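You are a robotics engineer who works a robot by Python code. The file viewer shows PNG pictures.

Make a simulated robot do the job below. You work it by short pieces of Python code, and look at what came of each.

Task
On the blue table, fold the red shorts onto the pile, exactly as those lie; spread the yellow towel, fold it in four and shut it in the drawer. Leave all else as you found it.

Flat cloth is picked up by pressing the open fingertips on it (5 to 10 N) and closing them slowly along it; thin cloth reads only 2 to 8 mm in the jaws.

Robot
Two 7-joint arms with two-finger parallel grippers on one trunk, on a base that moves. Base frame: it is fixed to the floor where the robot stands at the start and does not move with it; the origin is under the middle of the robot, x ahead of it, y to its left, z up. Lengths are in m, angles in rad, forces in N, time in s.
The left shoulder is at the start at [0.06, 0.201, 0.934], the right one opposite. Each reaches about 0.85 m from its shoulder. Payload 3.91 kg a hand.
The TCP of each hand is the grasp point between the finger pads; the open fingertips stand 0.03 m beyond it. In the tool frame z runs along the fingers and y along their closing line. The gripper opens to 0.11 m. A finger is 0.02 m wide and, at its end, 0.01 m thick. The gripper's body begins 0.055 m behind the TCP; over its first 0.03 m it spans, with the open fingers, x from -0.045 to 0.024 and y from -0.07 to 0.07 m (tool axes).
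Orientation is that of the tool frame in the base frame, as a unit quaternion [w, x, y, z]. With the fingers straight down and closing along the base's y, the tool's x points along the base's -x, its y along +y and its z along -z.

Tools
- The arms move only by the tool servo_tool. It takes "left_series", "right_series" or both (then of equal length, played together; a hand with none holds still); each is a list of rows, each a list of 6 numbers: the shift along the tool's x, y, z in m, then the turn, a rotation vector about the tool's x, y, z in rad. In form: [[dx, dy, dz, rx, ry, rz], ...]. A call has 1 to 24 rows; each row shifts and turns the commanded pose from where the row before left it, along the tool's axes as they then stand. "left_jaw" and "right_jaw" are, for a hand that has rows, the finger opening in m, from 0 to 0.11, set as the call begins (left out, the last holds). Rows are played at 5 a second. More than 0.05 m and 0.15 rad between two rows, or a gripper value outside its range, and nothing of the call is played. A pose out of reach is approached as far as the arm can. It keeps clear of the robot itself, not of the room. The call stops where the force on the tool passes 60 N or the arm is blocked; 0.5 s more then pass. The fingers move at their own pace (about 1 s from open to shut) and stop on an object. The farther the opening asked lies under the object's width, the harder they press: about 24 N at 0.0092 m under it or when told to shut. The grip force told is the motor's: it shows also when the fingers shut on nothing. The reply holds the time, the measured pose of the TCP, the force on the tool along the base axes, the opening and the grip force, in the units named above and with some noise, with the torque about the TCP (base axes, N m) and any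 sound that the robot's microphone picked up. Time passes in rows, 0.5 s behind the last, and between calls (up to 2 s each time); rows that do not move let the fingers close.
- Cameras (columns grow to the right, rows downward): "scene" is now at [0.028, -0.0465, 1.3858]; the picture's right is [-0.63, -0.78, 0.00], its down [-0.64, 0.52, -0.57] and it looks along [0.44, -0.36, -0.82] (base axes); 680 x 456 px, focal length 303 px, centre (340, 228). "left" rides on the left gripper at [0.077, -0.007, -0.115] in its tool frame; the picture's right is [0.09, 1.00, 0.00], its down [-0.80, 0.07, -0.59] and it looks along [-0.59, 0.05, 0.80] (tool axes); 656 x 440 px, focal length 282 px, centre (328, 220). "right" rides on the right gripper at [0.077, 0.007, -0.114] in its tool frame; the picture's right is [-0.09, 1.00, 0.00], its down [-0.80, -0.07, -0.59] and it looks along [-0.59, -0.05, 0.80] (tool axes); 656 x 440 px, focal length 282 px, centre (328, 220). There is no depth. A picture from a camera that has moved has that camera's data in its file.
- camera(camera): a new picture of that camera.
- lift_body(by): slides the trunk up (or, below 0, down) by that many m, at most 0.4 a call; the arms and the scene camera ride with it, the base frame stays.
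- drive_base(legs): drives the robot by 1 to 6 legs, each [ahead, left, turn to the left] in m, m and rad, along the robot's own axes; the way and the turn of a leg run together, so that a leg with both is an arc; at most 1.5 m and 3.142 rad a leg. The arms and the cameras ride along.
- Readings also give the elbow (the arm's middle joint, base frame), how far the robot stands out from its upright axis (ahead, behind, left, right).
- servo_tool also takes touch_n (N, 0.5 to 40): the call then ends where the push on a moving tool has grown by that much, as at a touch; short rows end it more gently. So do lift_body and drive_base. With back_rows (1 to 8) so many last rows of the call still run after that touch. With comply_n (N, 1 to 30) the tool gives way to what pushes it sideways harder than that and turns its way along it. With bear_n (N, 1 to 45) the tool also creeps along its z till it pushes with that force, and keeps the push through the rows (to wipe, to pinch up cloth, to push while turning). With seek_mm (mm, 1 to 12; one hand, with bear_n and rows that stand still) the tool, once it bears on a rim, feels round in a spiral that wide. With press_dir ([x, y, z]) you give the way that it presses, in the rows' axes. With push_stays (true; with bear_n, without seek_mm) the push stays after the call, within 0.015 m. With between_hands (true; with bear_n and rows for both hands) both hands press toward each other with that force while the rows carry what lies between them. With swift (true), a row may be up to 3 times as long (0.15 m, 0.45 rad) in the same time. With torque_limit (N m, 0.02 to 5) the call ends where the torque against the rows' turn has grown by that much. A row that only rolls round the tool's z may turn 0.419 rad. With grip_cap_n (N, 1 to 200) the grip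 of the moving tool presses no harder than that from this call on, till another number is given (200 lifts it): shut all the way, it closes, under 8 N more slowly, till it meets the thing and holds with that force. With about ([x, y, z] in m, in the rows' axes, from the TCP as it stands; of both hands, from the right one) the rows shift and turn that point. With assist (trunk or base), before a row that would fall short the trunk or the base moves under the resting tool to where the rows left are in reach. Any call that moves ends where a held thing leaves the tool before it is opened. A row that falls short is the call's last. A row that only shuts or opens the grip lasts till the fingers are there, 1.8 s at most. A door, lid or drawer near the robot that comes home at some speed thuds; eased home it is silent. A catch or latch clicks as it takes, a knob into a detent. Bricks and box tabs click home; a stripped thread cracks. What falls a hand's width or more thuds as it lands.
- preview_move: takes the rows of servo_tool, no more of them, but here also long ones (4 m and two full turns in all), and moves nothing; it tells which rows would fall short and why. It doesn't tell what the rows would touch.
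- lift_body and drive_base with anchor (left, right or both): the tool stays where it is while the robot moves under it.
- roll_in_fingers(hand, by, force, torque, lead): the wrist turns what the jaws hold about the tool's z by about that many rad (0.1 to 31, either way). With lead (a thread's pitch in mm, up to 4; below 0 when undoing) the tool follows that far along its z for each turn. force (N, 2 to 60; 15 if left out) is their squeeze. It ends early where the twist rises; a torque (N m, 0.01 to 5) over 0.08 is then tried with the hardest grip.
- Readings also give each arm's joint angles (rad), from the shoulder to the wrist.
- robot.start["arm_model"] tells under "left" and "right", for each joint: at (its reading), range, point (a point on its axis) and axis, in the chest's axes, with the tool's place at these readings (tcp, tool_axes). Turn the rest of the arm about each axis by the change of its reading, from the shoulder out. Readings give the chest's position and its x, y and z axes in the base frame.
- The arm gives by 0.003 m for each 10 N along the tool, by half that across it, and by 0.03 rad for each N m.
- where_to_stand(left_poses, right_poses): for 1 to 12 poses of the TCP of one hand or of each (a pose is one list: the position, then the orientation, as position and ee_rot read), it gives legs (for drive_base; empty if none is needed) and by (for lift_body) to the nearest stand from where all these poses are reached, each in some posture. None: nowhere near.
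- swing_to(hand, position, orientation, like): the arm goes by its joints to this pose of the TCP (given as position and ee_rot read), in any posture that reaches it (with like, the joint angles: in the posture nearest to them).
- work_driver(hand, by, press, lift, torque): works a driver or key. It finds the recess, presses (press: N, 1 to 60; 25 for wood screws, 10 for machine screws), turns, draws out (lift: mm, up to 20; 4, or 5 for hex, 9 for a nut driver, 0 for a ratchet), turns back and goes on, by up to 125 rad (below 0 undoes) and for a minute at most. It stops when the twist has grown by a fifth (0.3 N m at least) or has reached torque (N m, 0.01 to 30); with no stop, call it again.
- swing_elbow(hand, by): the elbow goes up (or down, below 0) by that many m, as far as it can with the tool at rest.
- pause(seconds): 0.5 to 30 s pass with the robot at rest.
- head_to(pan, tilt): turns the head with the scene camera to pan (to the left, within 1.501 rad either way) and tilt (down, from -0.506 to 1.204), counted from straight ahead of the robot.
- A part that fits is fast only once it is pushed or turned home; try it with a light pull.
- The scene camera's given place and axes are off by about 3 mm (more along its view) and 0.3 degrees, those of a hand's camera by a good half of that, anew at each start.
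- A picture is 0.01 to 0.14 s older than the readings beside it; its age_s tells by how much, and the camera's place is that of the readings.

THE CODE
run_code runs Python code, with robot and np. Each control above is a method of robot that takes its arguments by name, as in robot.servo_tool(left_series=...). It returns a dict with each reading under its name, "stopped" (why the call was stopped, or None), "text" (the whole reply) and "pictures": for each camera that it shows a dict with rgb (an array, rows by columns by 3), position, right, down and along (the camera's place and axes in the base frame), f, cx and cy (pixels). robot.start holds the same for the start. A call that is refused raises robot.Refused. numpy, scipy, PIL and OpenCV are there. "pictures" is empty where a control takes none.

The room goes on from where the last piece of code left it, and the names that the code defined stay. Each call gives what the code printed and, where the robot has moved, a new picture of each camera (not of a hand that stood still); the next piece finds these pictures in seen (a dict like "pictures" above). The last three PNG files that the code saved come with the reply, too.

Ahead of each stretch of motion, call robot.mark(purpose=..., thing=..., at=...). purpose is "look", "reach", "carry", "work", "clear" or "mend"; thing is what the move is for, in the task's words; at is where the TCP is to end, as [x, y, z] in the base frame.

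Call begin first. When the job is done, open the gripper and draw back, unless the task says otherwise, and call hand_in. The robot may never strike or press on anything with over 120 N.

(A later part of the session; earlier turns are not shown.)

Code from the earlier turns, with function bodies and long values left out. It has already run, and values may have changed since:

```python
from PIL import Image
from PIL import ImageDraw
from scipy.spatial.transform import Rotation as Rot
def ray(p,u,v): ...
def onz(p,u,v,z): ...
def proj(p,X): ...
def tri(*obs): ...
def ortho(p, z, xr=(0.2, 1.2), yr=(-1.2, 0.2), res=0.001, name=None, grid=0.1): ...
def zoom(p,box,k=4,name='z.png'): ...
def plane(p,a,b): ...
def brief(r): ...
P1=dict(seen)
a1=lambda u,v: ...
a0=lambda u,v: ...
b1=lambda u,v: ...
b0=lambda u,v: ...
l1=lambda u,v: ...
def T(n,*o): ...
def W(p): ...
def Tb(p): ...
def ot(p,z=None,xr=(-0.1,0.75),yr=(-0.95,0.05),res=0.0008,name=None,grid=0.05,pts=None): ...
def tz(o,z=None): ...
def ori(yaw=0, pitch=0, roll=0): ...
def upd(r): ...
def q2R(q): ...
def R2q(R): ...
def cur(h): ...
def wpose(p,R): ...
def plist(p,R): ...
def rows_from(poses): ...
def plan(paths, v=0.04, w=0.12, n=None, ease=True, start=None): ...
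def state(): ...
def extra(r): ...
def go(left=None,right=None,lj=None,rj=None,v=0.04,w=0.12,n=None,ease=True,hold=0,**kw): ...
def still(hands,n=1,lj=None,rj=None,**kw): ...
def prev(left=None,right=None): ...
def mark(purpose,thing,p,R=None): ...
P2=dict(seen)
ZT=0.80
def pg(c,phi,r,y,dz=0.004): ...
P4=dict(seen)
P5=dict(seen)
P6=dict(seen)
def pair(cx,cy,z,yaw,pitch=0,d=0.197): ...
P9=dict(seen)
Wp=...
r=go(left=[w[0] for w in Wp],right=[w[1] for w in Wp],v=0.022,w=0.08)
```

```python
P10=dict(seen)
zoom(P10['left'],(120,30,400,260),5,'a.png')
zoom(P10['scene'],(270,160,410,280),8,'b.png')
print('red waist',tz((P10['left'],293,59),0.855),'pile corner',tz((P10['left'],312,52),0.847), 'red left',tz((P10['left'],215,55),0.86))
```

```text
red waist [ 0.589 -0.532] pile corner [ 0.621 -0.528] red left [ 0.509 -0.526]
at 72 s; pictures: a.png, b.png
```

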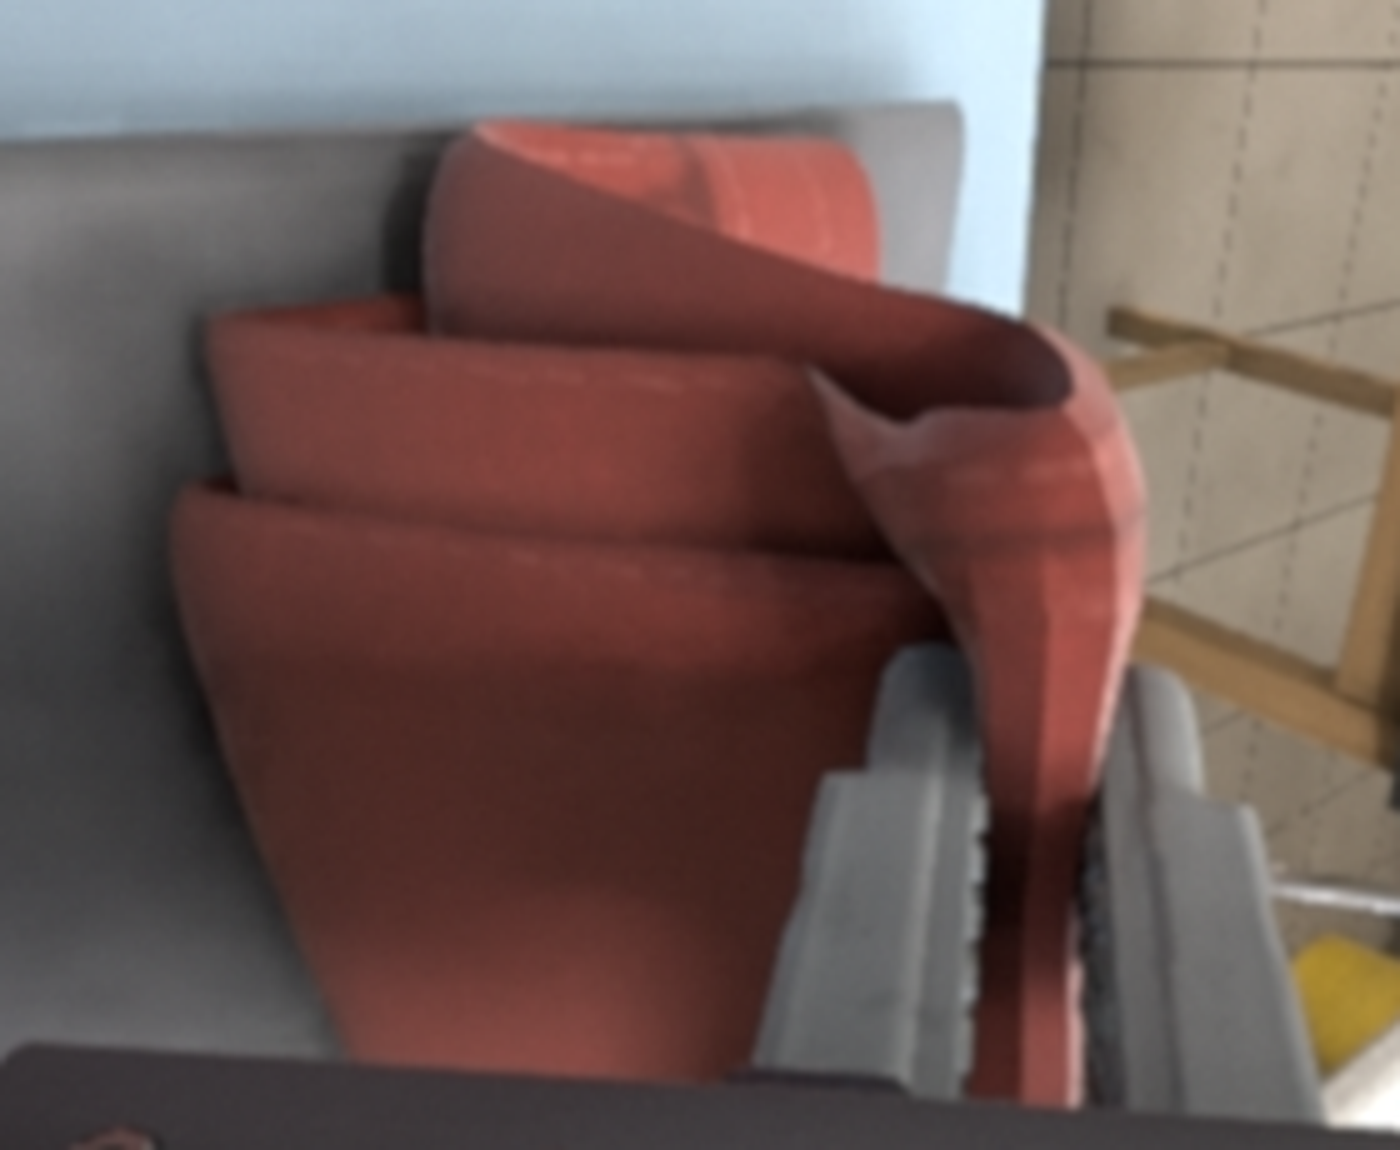

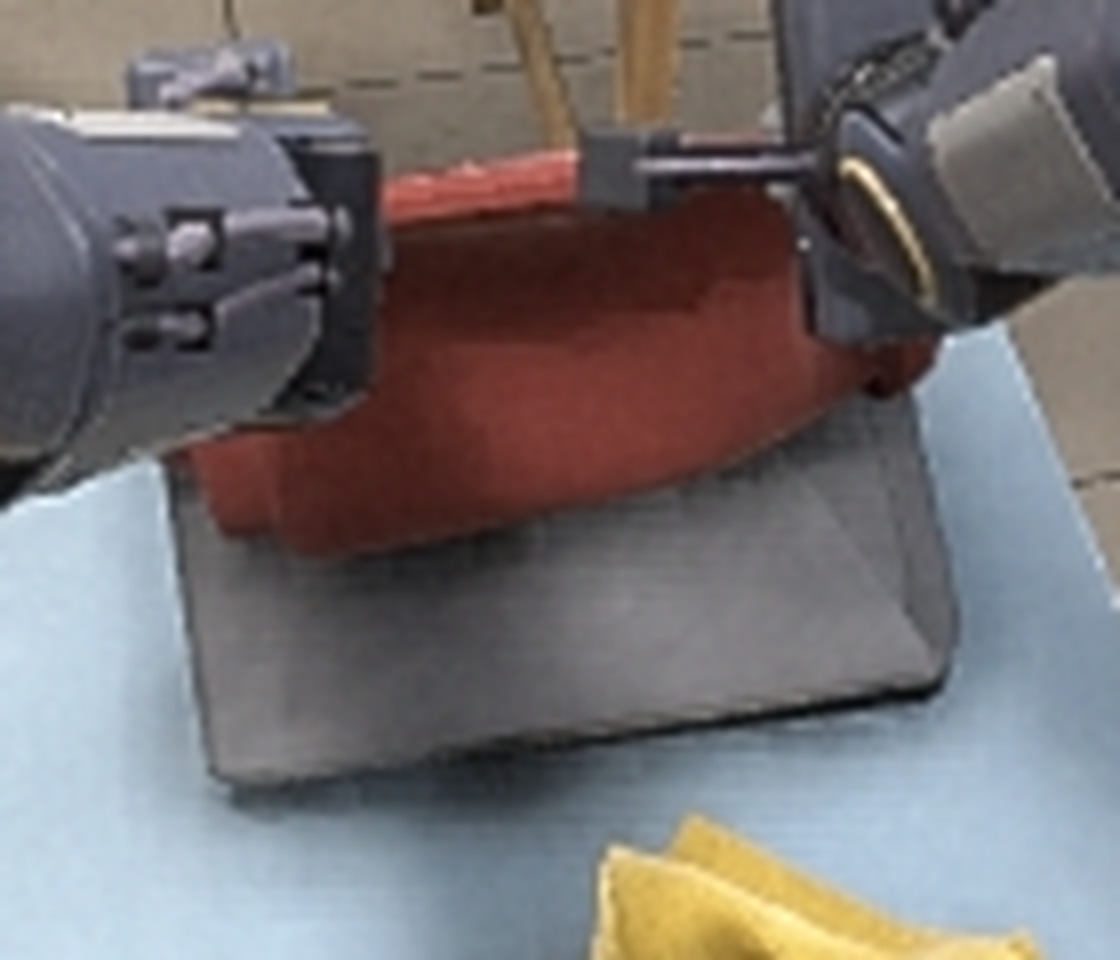

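```python
Wp=[pair(0.575,-0.667,0.275,-90,48),pair(0.615,-0.667,0.318,-90,48),pair(0.645,-0.667,0.305,-90,48),pair(0.615,-0.667,0.262,-90,48),pair(0.535,-0.667,0.182,-90,48)]
L=[w[0] for w in Wp];Rr=[w[1] for w in Wp]
prev(left=L,right=Rr)
mark("mend","red shorts",[0.535,-0.767,0.182],ori(-90,48))
r=go(left=L,right=Rr,v=0.02,w=0.08)
```

```text
every row is in reach
  > left joints allow a turn about the tool's z of: [2.967, -4.887]
  > right joints allow a turn about the tool's z of: [3.142, -3.316]
left tip [ 0.534  -0.5682  0.181 ] z [ 0.74 -0.   -0.67] x [0. 1. 0.] F [-0.4 -2.5 -0.8] w 0.0101 g 24.3 q [-0.7, 1.06, -0.41, 1.38, -1.2, 0.32, -0.05]
right tip [ 0.5342 -0.765   0.1824] z [ 0.74  0.   -0.67] x [-0.  1.  0.] F [-0.8  4.8 -0.9] w 0.0082 g 23.5 q [-0.33, 0.79, -0.51, 1.62, -0.43, -0.07, 1.98]
base [-0.153 -0.547] hd 0.4 chest z 1.1141 t 76.8 stopped None
at 77 s; pictures: scene, right, left
```

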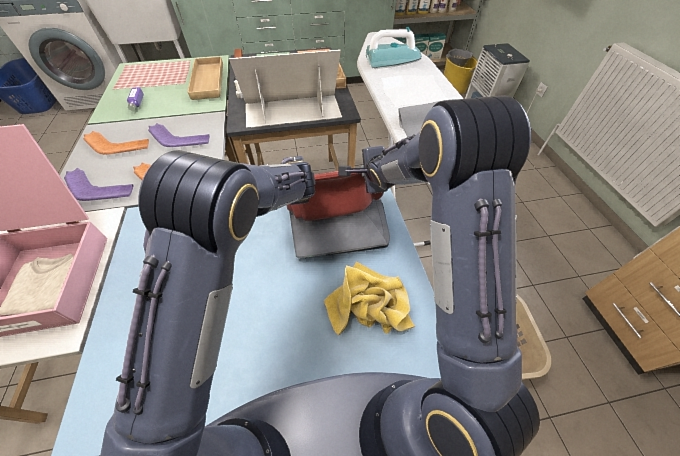

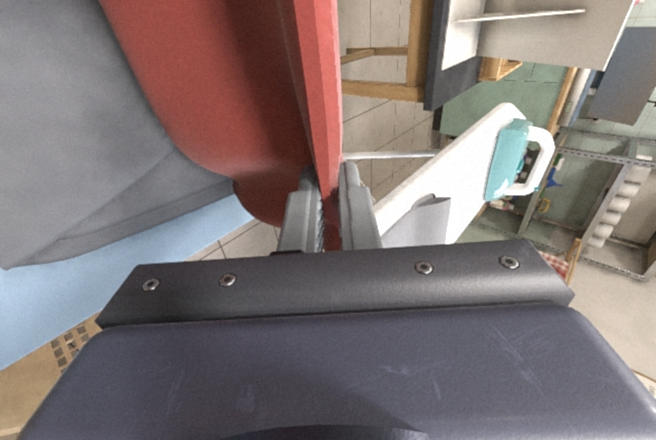

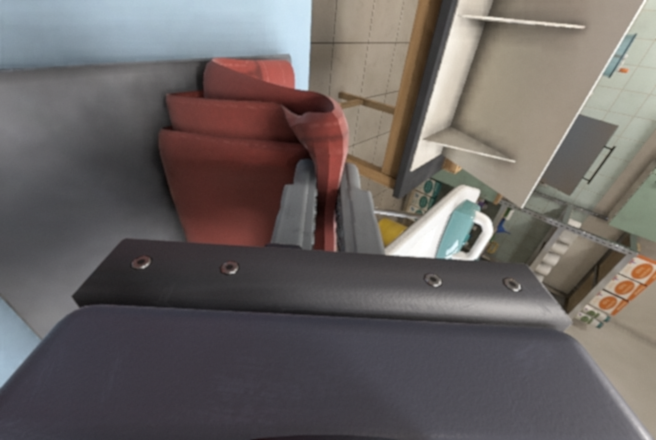

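```python
mark("carry","red shorts",[0.402,-0.767,0.072],ori(-90,42))
Wp=[pair(0.465,-0.667,0.125,-90,46),pair(0.403,-0.667,0.074,-90,42,d=0.196)]
r=go(left=[w[0] for w in Wp],right=[w[1] for w in Wp],v=0.018,w=0.08)
```

```text
> left joints allow a turn about the tool's z of: [0.0, -6.283]
  > right joints allow a turn about the tool's z of: [3.84, 0.0]
left tip [ 0.4038 -0.5695  0.0743] z [ 0.67 -0.   -0.74] x [0. 1. 0.] F [ 0.1 -1.8 -0.2] w 0.0101 g 23.9 q [-1.17, 1.38, -0.88, 1.79, -0.62, -0.14, -0.06]
right tip [ 0.4034 -0.7661  0.0737] z [ 0.67 -0.01 -0.74] x [ 0.    1.   -0.01] F [-0.7  3.6 -0.2] w 0.0082 g 23.5 q [-0.46, 0.95, -0.71, 2.04, -0.31, -0.48, 1.99]
base [-0.153 -0.547] hd 0.4 chest z 1.1141 t 80.4 stopped None
at 80 s; pictures: scene, right, left
```

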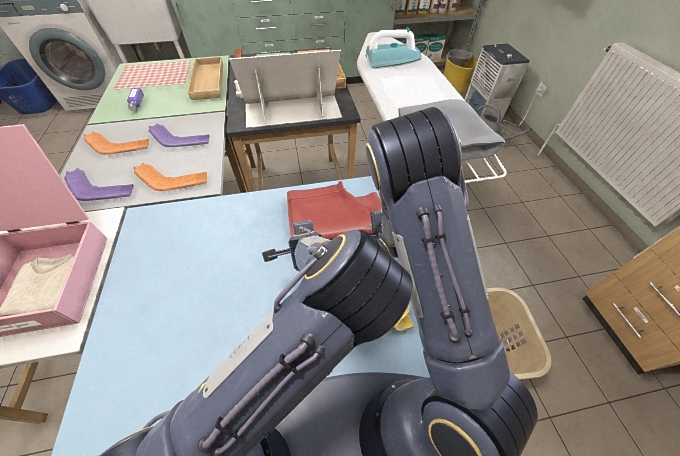

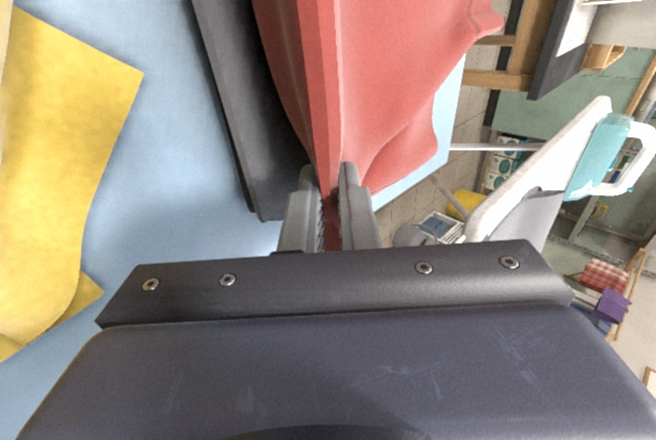

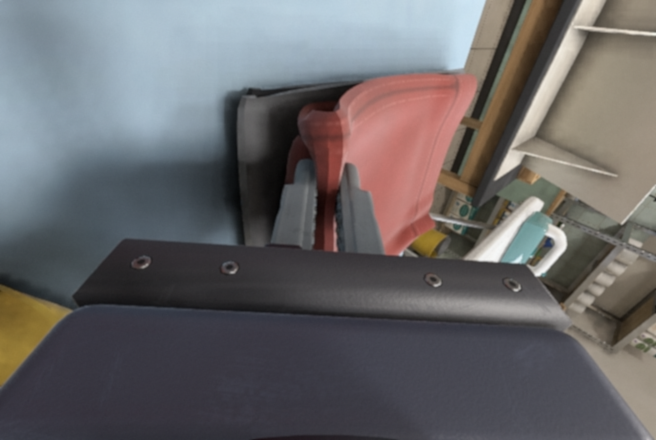

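```python
mark("clear","red shorts",[0.33,-0.767,0.18],ori(-90,30))
Wp=[pair(0.403,-0.667,0.069,-90,42,d=0.196)]
r=go(left=[w[0] for w in Wp],right=[w[1] for w in Wp],lj=0.036,rj=0.036,n=2,hold=2)
Wp=[pair(0.368,-0.667,0.108,-90,42,d=0.196),pair(0.34,-0.667,0.16,-90,30,d=0.21)]
r=go(left=[w[0] for w in Wp],right=[w[1] for w in Wp],v=0.02,w=0.08)
```

```text
> left joints allow a turn about the tool's z of: [0.0, -6.283]
  > right joints allow a turn about the tool's z of: [3.84, 0.0]
left tip [ 0.4026 -0.5684  0.0682] z [ 0.67  0.   -0.74] x [-0.01  1.   -0.  ] F [-0.2  0.5  0. ] w 0.0361 g 0.6 q [-1.16, 1.38, -0.87, 1.78, -0.5, -0.14, -0.18]
right tip [ 0.4038 -0.7638  0.0692] z [ 0.67  0.   -0.74] x [0. 1. 0.] F [-0.8  1.5 -0.1] w 0.0361 g 0.2 q [-0.45, 0.96, -0.7, 2.04, -0.31, -0.49, 2.0]
base [-0.153 -0.547] hd 0.4 chest z 1.1148 t 82.0 stopped None
  > left joints allow a turn about the tool's z of: [2.967, -4.887]
  > right joints allow a turn about the tool's z of: [2.793, -5.76]
left tip [ 0.34   -0.562   0.1607] z [ 0.5  -0.01 -0.86] x [ 0.01  1.   -0.  ] F [-0.2  0.4  0. ] w 0.0361 g 0.0 q [-1.02, 0.83, -0.53, 1.89, -0.66, 0.32, -0.38]
right tip [ 0.3403 -0.7726  0.1605] z [ 0.5  -0.   -0.87] x [-0.01  1.   -0.  ] F [-0.3  1.8  0. ] w 0.0361 g 0.0 q [-0.52, 0.48, -0.65, 2.13, -0.44, 0.08, 1.92]
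base [-0.153 -0.547] hd 0.4 chest z 1.1138 t 84.0 stopped None
at 84 s; pictures: scene, right, left
```

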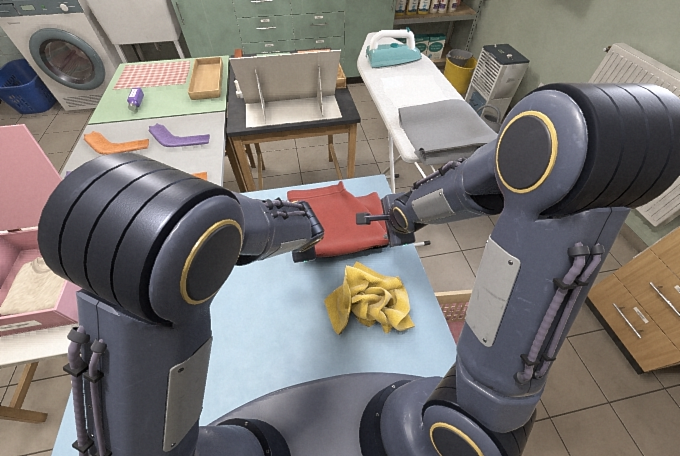

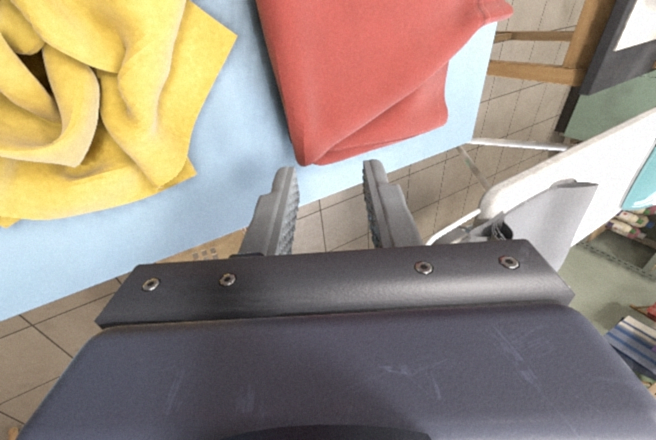

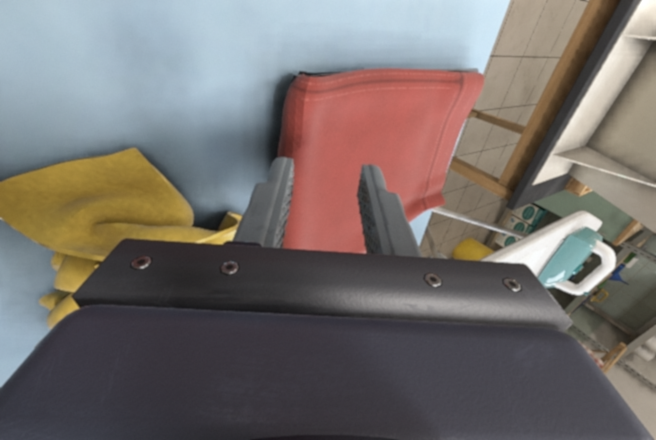

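```python
P11=dict(seen)
A=ot(P11['scene'],z=0.86,xr=(0.3,0.72),yr=(-0.92,-0.48),res=0.0007)
B=ot(P1['scene'],z=0.84,xr=(0.3,0.72),yr=(-0.92,-0.48),res=0.0007)
I=Image.new('RGB',(A.width*2,A.height));I.paste(A,(0,0));I.paste(B,(A.width,0));I.save('a.png')
zoom(P11['scene'],(270,165,430,350),6,'b.png')
zoom(P11['right'],(230,0,530,200),4,'c.png')
```

```text
at 84 s; pictures: a.png, b.png, c.png
```

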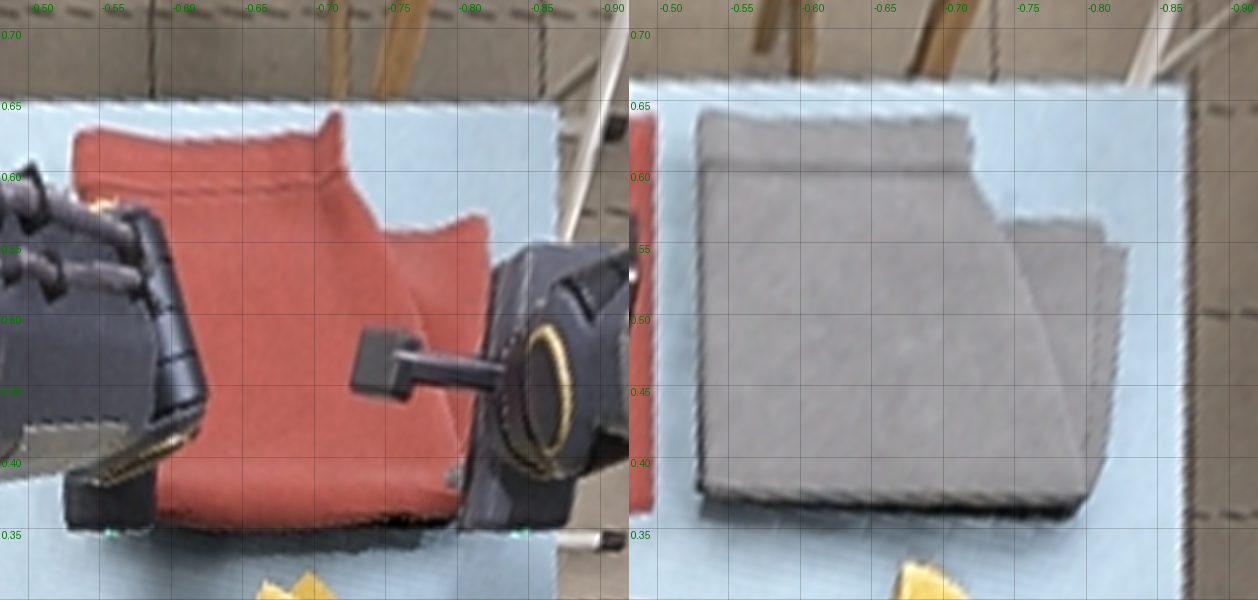

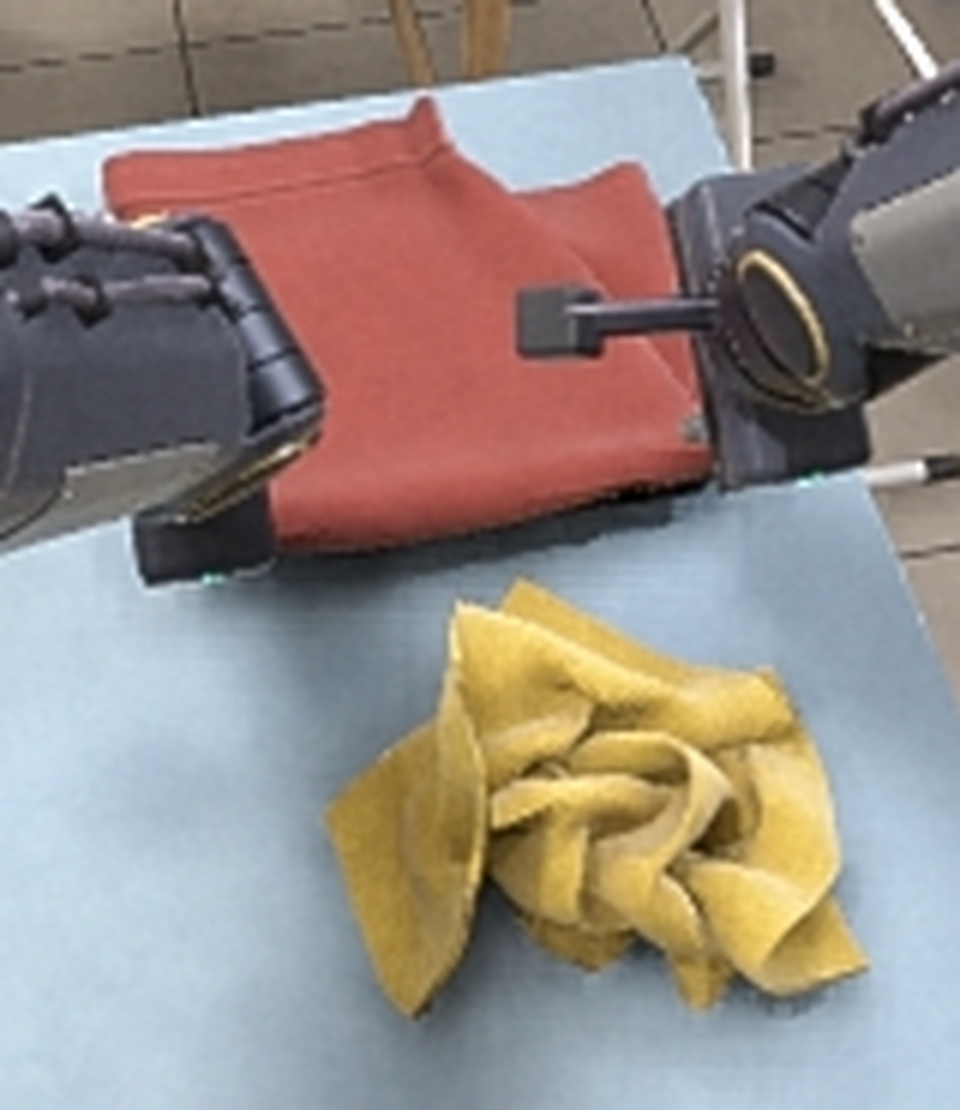

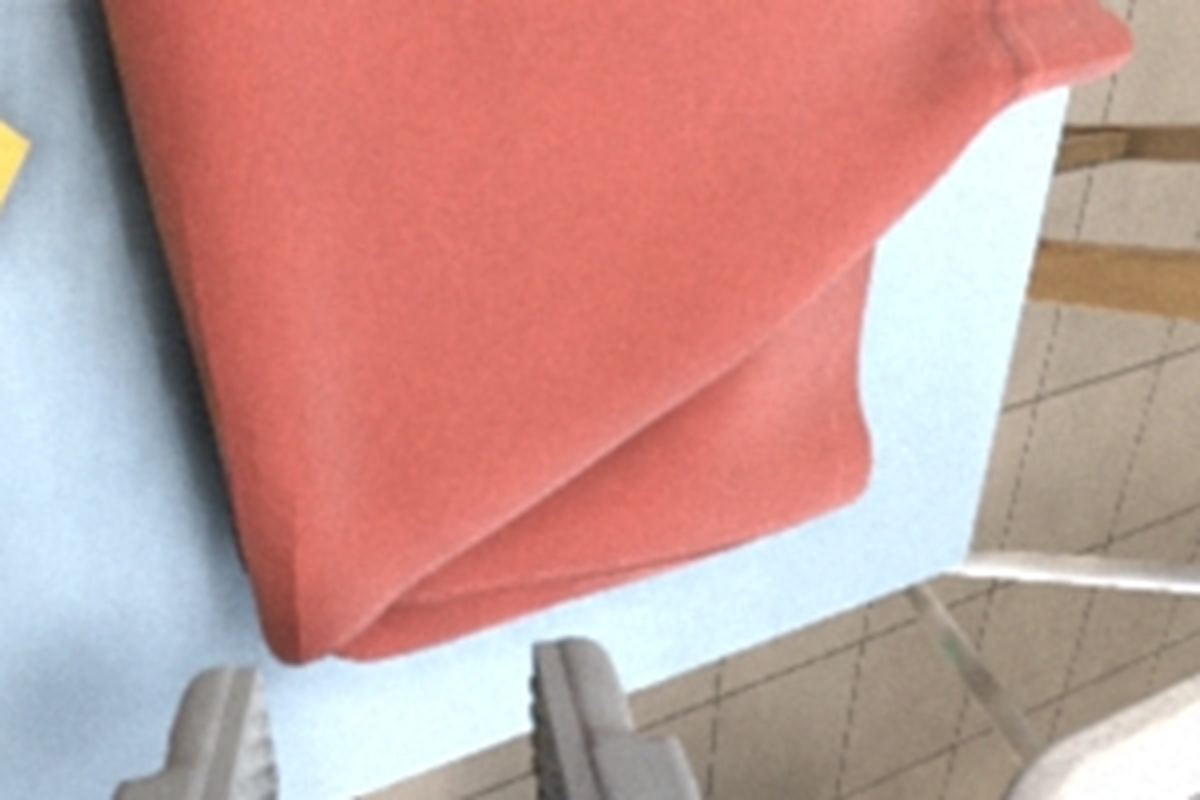

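```python
kw=dict(z=0.815,xr=(0.08,0.38),yr=(-0.86,-0.55),res=0.0005,grid=0.05)
ims=[ot(p,**kw) for p in (P9['left'],P9['right'],P1['left'],P4['right'])]
w,h=ims[0].size
I=Image.new('RGB',(w*2,h*2))
for i,m in enumerate(ims): I.paste(m,((i%2)*w,(i//2)*h))
I.save('a.png')
zoom(P9['left'],(0,80,210,260),6,'b.png')
zoom(P11['right'],(0,0,260,240),5,'c.png')
```

```text
at 84 s; pictures: a.png, b.png, c.png
```

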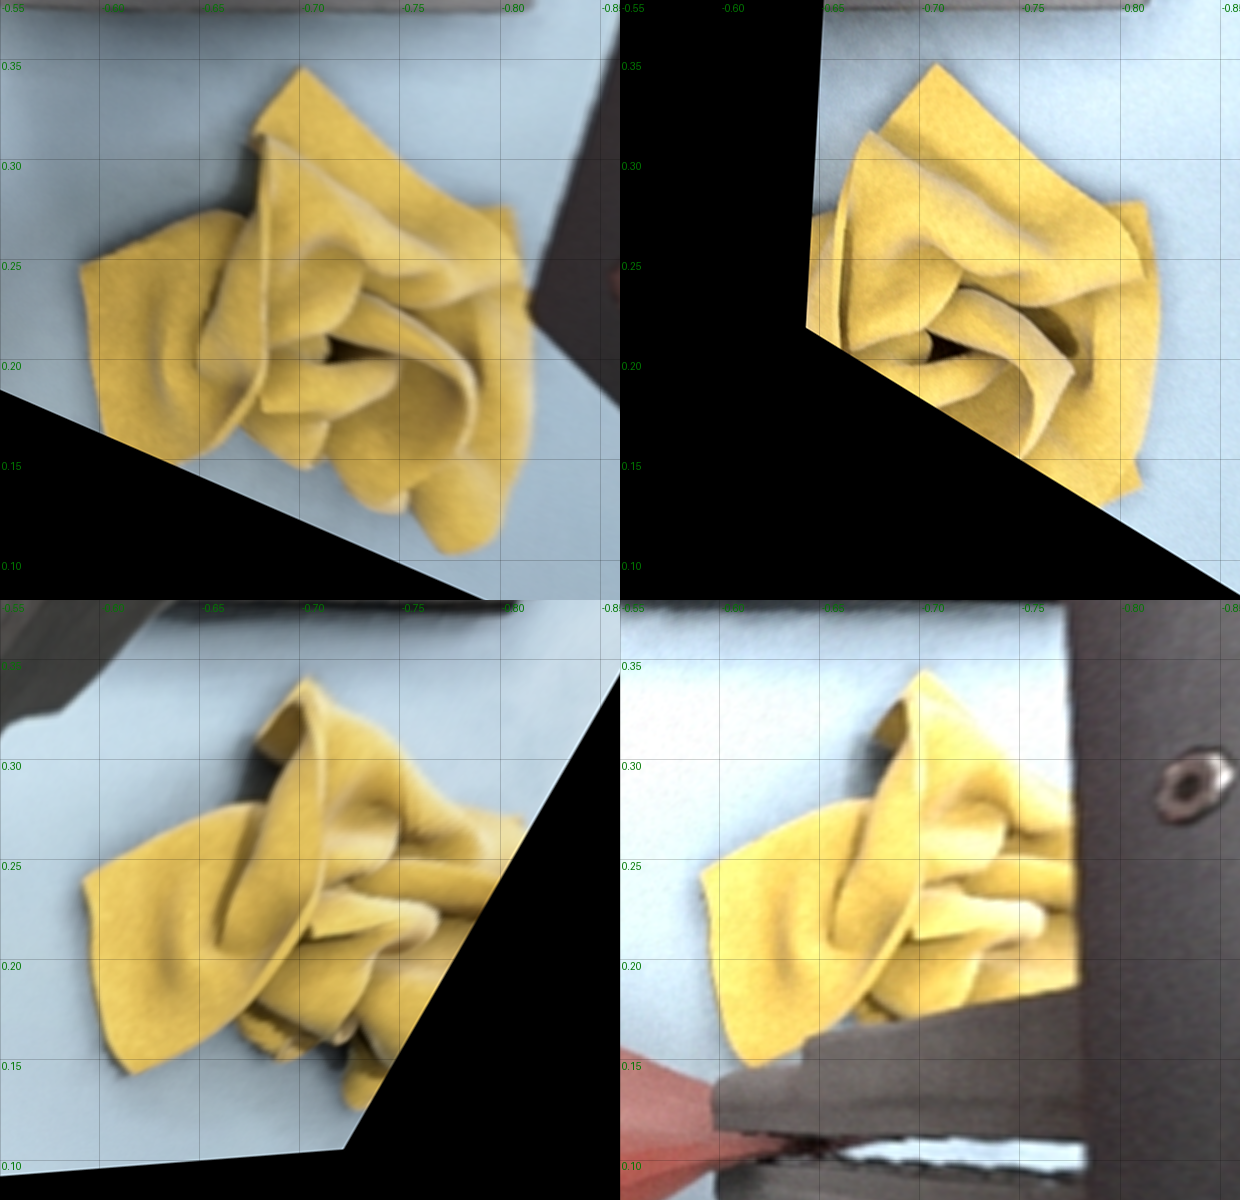

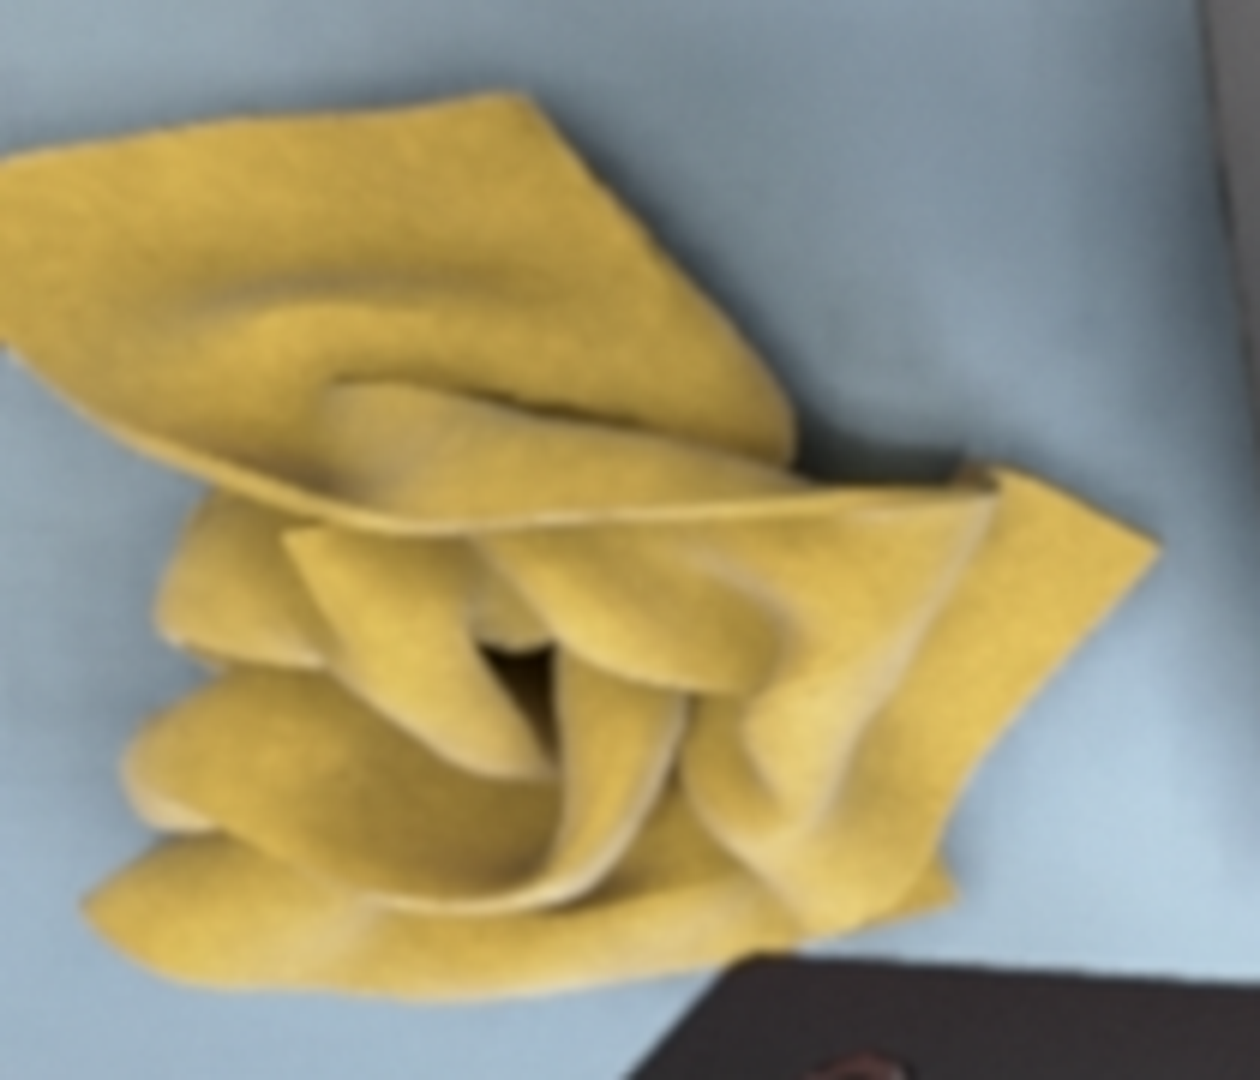

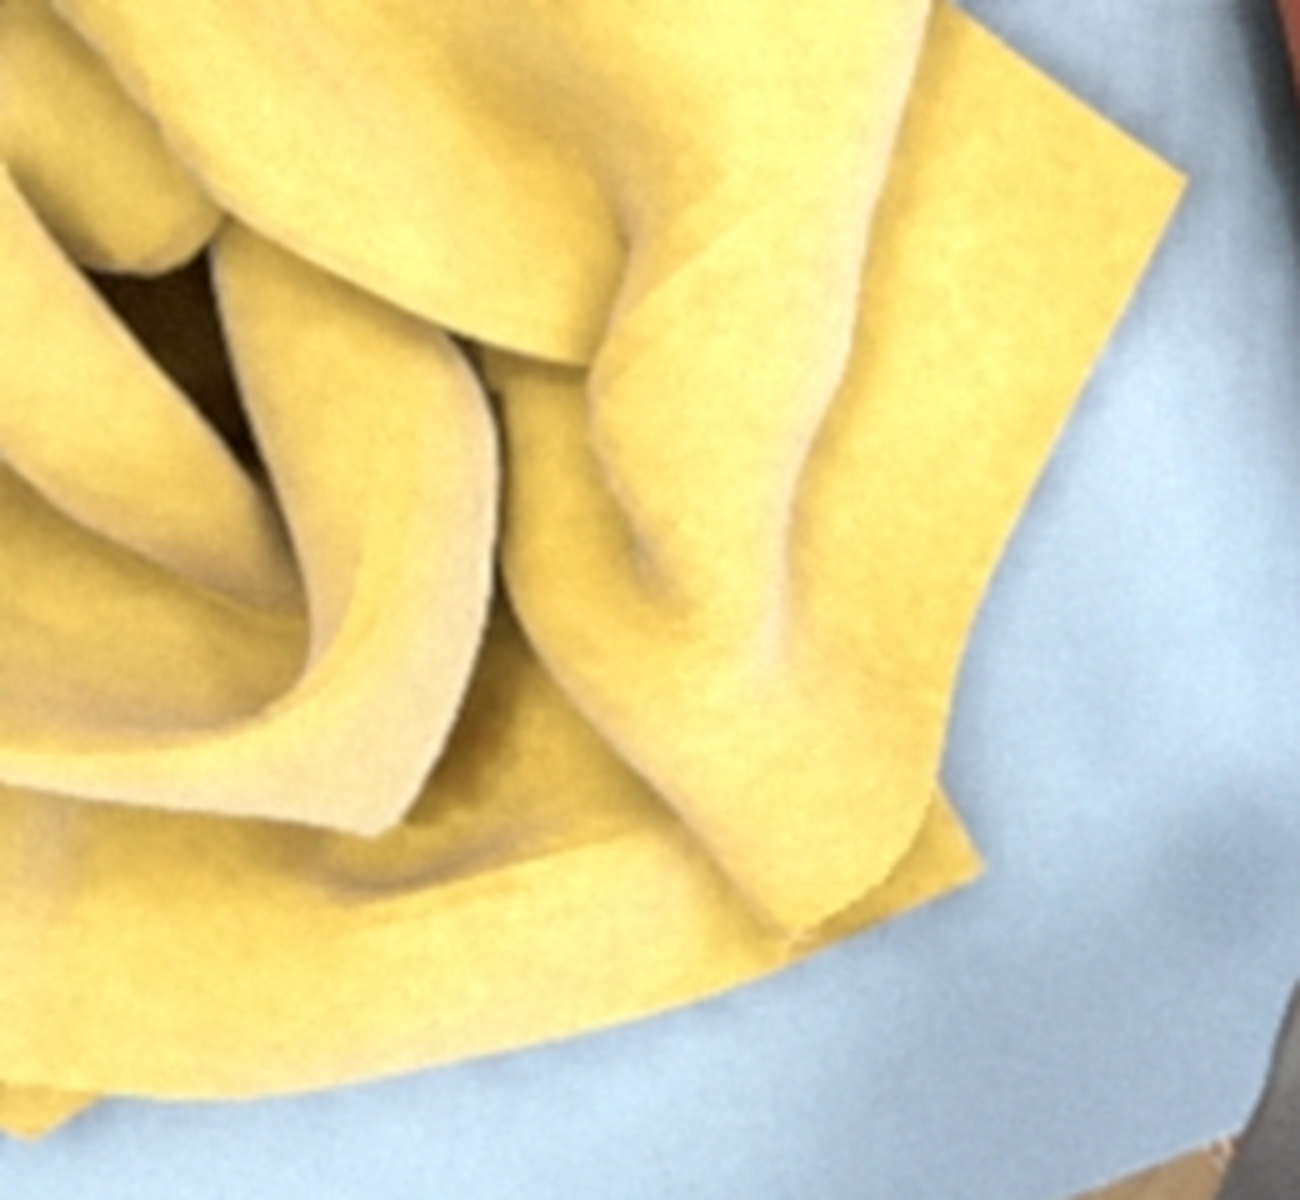

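```python
zoom(P11['left'],(0,130,260,340),5,'a.png')
zoom(P6['right'],(10,245,130,385),8,'b.png')
zoom(P2['right'],(440,210,640,340),6,'c.png')
print(Tb(T('a',(P9['left'],87,95),(P11['left'],136,148),l1(600,505))))
print(Tb(T('b',(P9['left'],193.3,171.5),(P11['right'],237.5,36),(P9['right'],168,57))))
print(Tb(T('c',l1(428,185),(P1['right'],381,204),(P11['scene'],270+415/6,165+1018/6))))
print(Tb(T('tip',l1(400,724),(P9['left'],166,161),(P11['scene'],270+458/6,165+603/6))))
print(Tb(T('f',(P11['right'],197,173.5),(P9['right'],143,151),(P11['scene'],270+775/6,165+668/6))))
```

```text
a [ 0.6468 -0.5739  0.8096] [[-0.7, 1.4], [0.2, 1.4], [2.3, 0.7]]
[ 0.2442433  -0.59200147  0.80957545]
b [ 0.7665 -0.6709  0.8053] [[0.9, 0.3], [-1.0, -0.2], [-0.5, -0.3]]
[ 0.34710019 -0.70665713  0.80529145]
c [ 0.5505 -0.6104  0.8182] [[1.1, 0.8], [-0.2, 1.8], [0.3, 1.3]]
[ 0.14337795 -0.61279682  0.81818226]
tip [ 0.7302 -0.6351  0.8534] [[1.5, 0.1], [-0.2, 1.6], [-0.2, 0.0]]
[ 0.3168902  -0.66555719  0.85338411]
f [ 0.7132 -0.7853  0.815 ] [[-0.7, 2.6], [0.2, -2.3], [0.3, -0.2]]
[ 0.2763288  -0.81121655  0.81497941]
at 84 s; pictures: a.png, b.png, c.png
```

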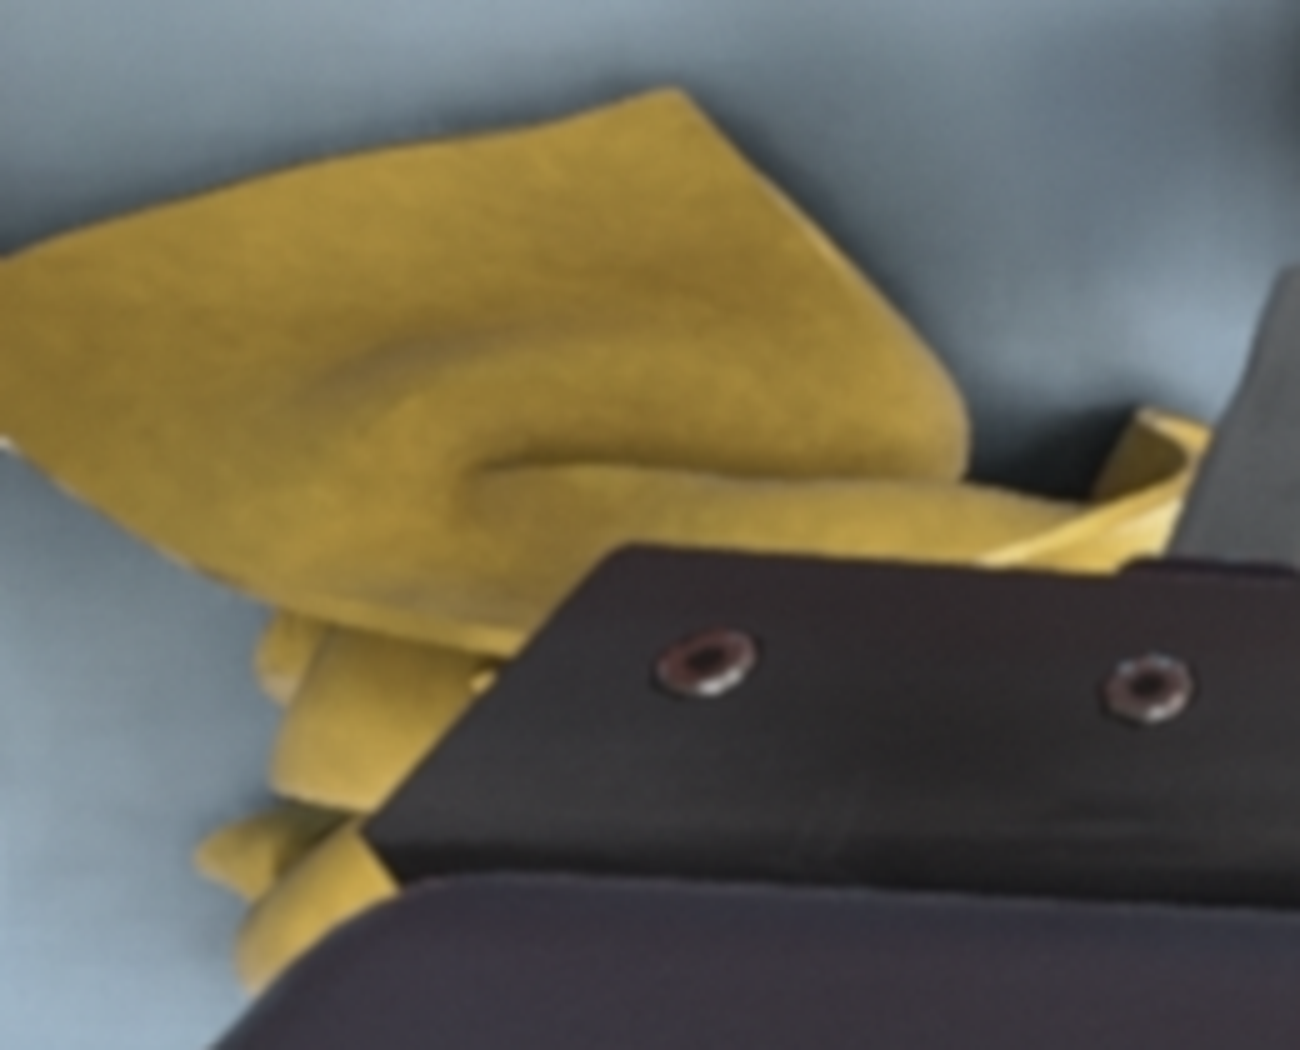

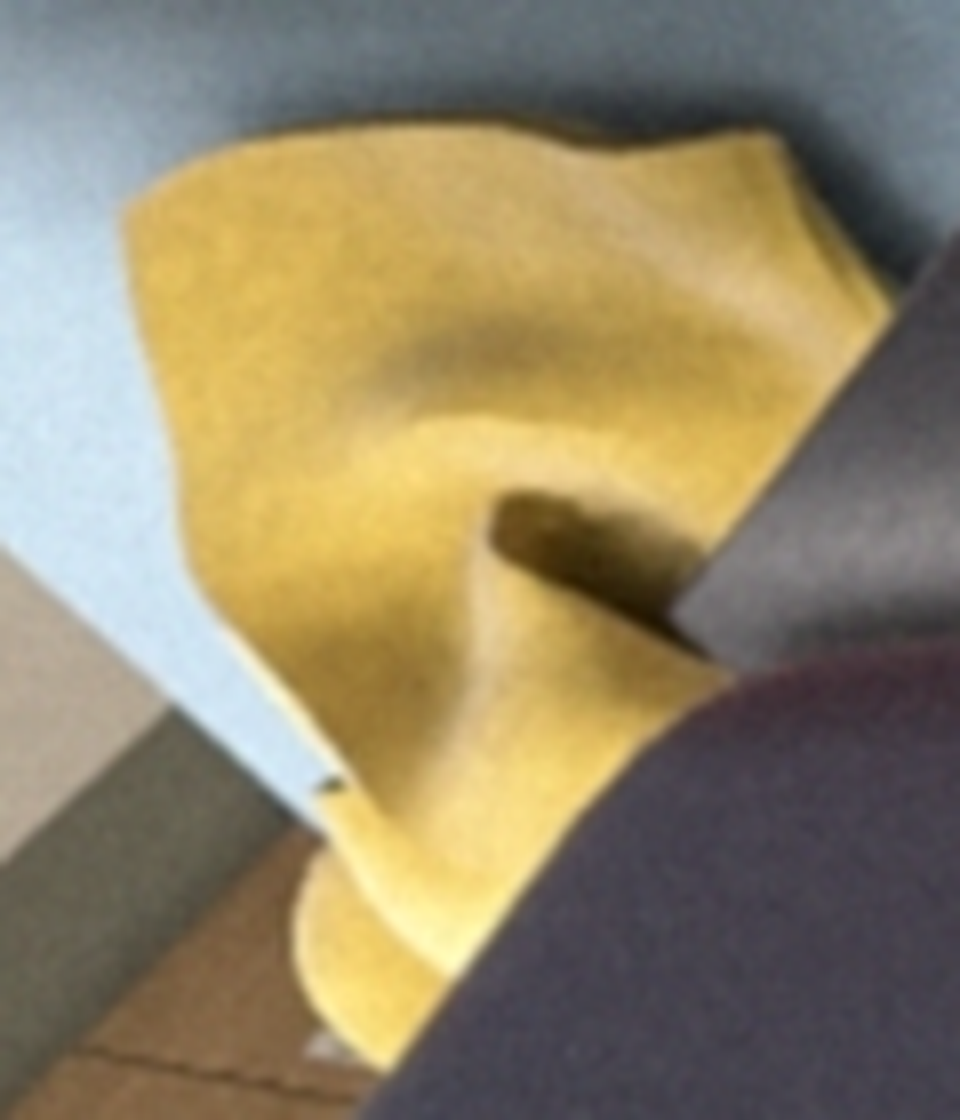

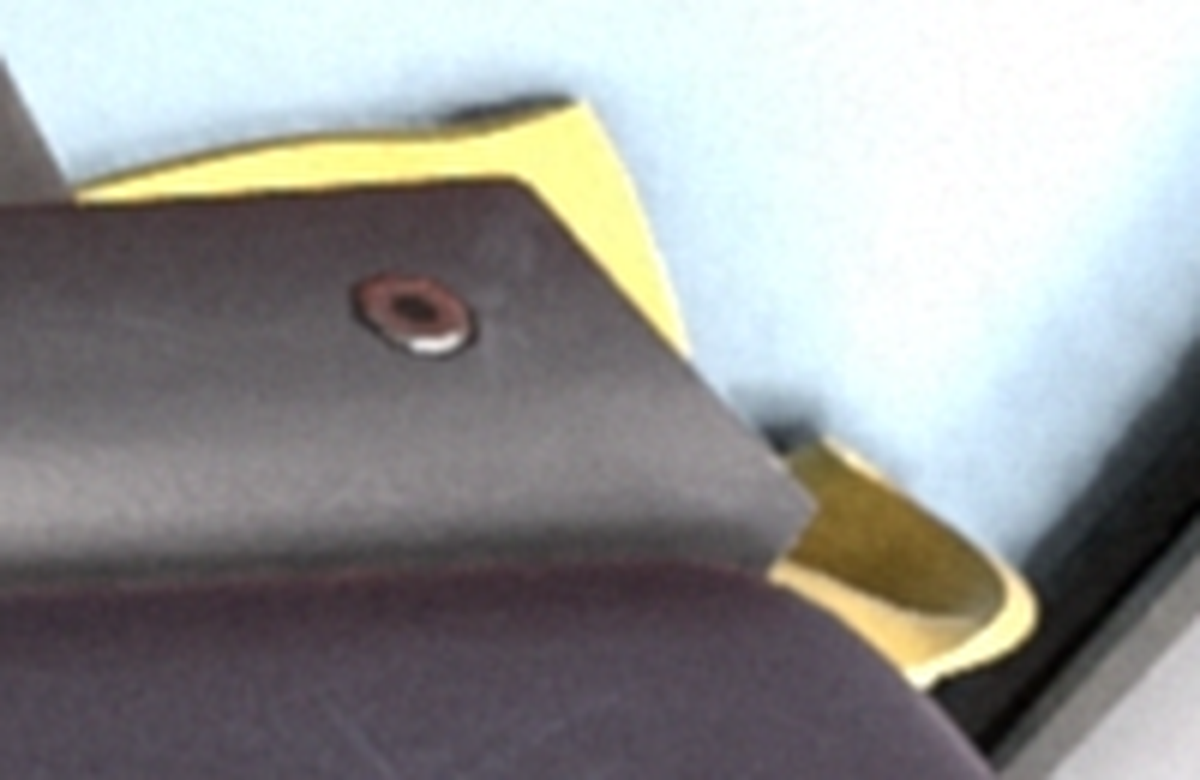

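```python
def oril(yaw,lean=0): return ori(yaw)@Rot.from_rotvec([0,-np.radians(lean),0]).as_matrix()
RL=oril(-78,16);RR=oril(-45,3)
pl=np.array([0.163,-0.627,0.003]);pr=np.array([0.315,-0.720,0.003])
L=[([0.22,-0.58,0.14],oril(-82,8)),(pl-0.065*RL[:,2],RL)]
Rr=[([0.325,-0.74,0.13],oril(-62,0)),(pr-0.075*RR[:,2],RR)]
prev(left=L+[(pl,RL)],right=Rr+[(pr,RR)])
mark("reach","yellow towel",pl,RL)
r=go(left=L,right=Rr,lj=0.05,rj=0.042,v=0.03,w=0.1)
P12=r['pictures']
def fingers(p,R,w):
    return [p+R[:,1]*s*(w/2+t)+R[:,0]*a for s in (-1,1) for t in (0,0.01) for a in (-0.01,0.01)]
ot(P12['left'],z=0.812,xr=(0.08,0.30),yr=(-0.72,-0.54),res=0.0003,grid=0.02,name='a.png',pts=fingers(pl,RL,0.05))
ot(P12['right'],z=0.804,xr=(0.22,0.42),yr=(-0.82,-0.62),res=0.0003,grid=0.02,name='b.png',pts=fingers(pr,RR,0.042))
```

```text
every row is in reach
  > left joints allow a turn about the tool's z of: [3.491, -4.887]
  > right joints allow a turn about the tool's z of: [2.793, -4.712]
left tip [ 0.1588 -0.6104  0.0655] z [ 0.06 -0.26 -0.96] x [-0.21  0.94 -0.27] F [-0.1  0.3  0. ] w 0.0502 g 0.0 q [-0.74, 0.87, -0.09, 2.15, -0.22, 0.14, -0.48]
right tip [ 0.3122 -0.7169  0.0774] z [ 0.03 -0.03 -1.  ] x [-0.7   0.71 -0.04] F [ 0.2 -0.2  0.2] w 0.0422 g 0.0 q [-0.2, 0.74, -0.14, 1.84, -0.5, 0.63, 1.31]
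base [-0.153 -0.547] hd 0.4 chest z 1.114 t 86.8 stopped None
Traceback (most recent call last):
  File "code41", line 13, in <module>
    ot(P12['left'],z=0.812,xr=(0.08,0.30),yr=(-0.72,-0.54),res=0.0003,grid=0.02,name='a.png',pts=fingers(pl,RL,0.05))
       ~~~^^^^^^^^
KeyError: 'left'
at 87 s; pictures: scene, right, left
```

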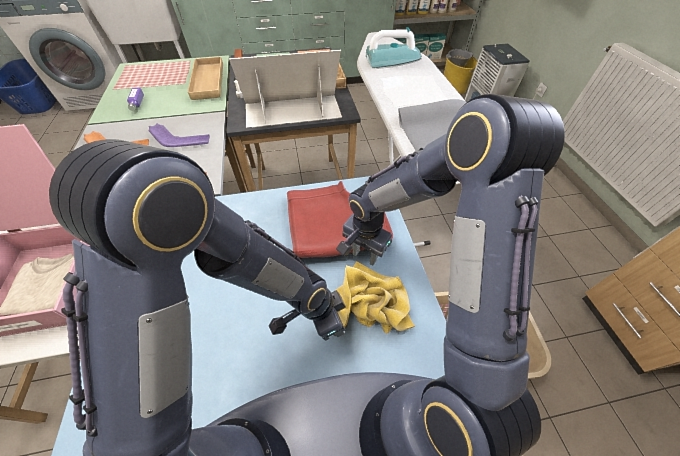

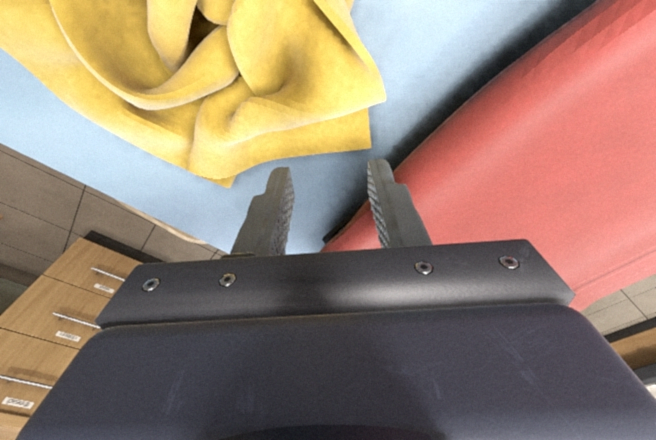

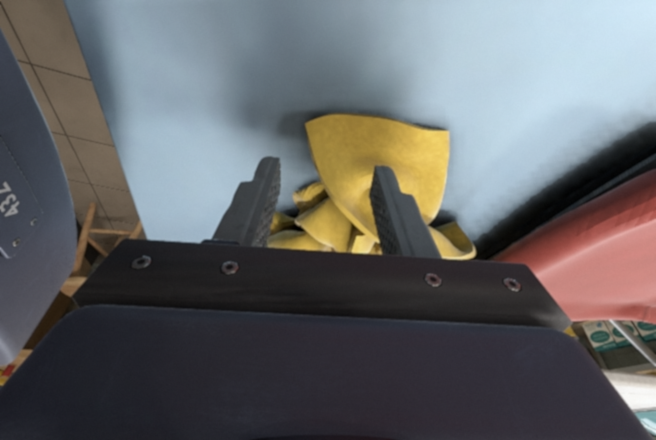

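```python
P12=dict(seen)
def overlay(p,pts,box,k,name):
    I=Image.fromarray(p['rgb']).crop(box);I=I.resize((I.width*k,I.height*k),Image.LANCZOS);D=ImageDraw.Draw(I)
    for q in pts:
        u,v=proj(p,W([q[0],q[1],q[2]+ZT]));u=(u-box[0])*k;v=(v-box[1])*k;D.ellipse([u-3,v-3,u+3,v+3],fill=(0,0,255))
    I.save(name)
overlay(P12['left'],fingers(pl,RL,0.05),(240,80,500,280),5,'a.png')
overlay(P12['right'],fingers(pr,RR,0.042),(160,20,460,220),4,'b.png')
print(Tb(T('c',(P12['left'],304,124),l1(428,185),(P1['right'],381,204))))
print(Tb(T('b',(P12['right'],371,149),(P11['right'],237.5,36),(P9['right'],168,57))))
print(Tb(T('tip',(P12['right'],386,101),l1(400,724),(P9['left'],166,161))))
```

```text
c [ 0.549  -0.6105  0.8171] [[-0.2, 1.6], [1.3, -0.7], [-0.2, 0.5]]
[ 0.14188272 -0.6126342   0.81707067]
b [ 0.7671 -0.6708  0.8073] [[-0.5, -0.0], [0.3, -0.2], [-0.1, -0.2]]
[ 0.34773341 -0.70667798  0.80731275]
tip [ 0.7303 -0.6372  0.8506] [[3.6, -0.5], [1.2, -1.0], [0.1, 2.2]]
[ 0.31672076 -0.66771504  0.85060094]
at 87 s; pictures: a.png, b.png
```

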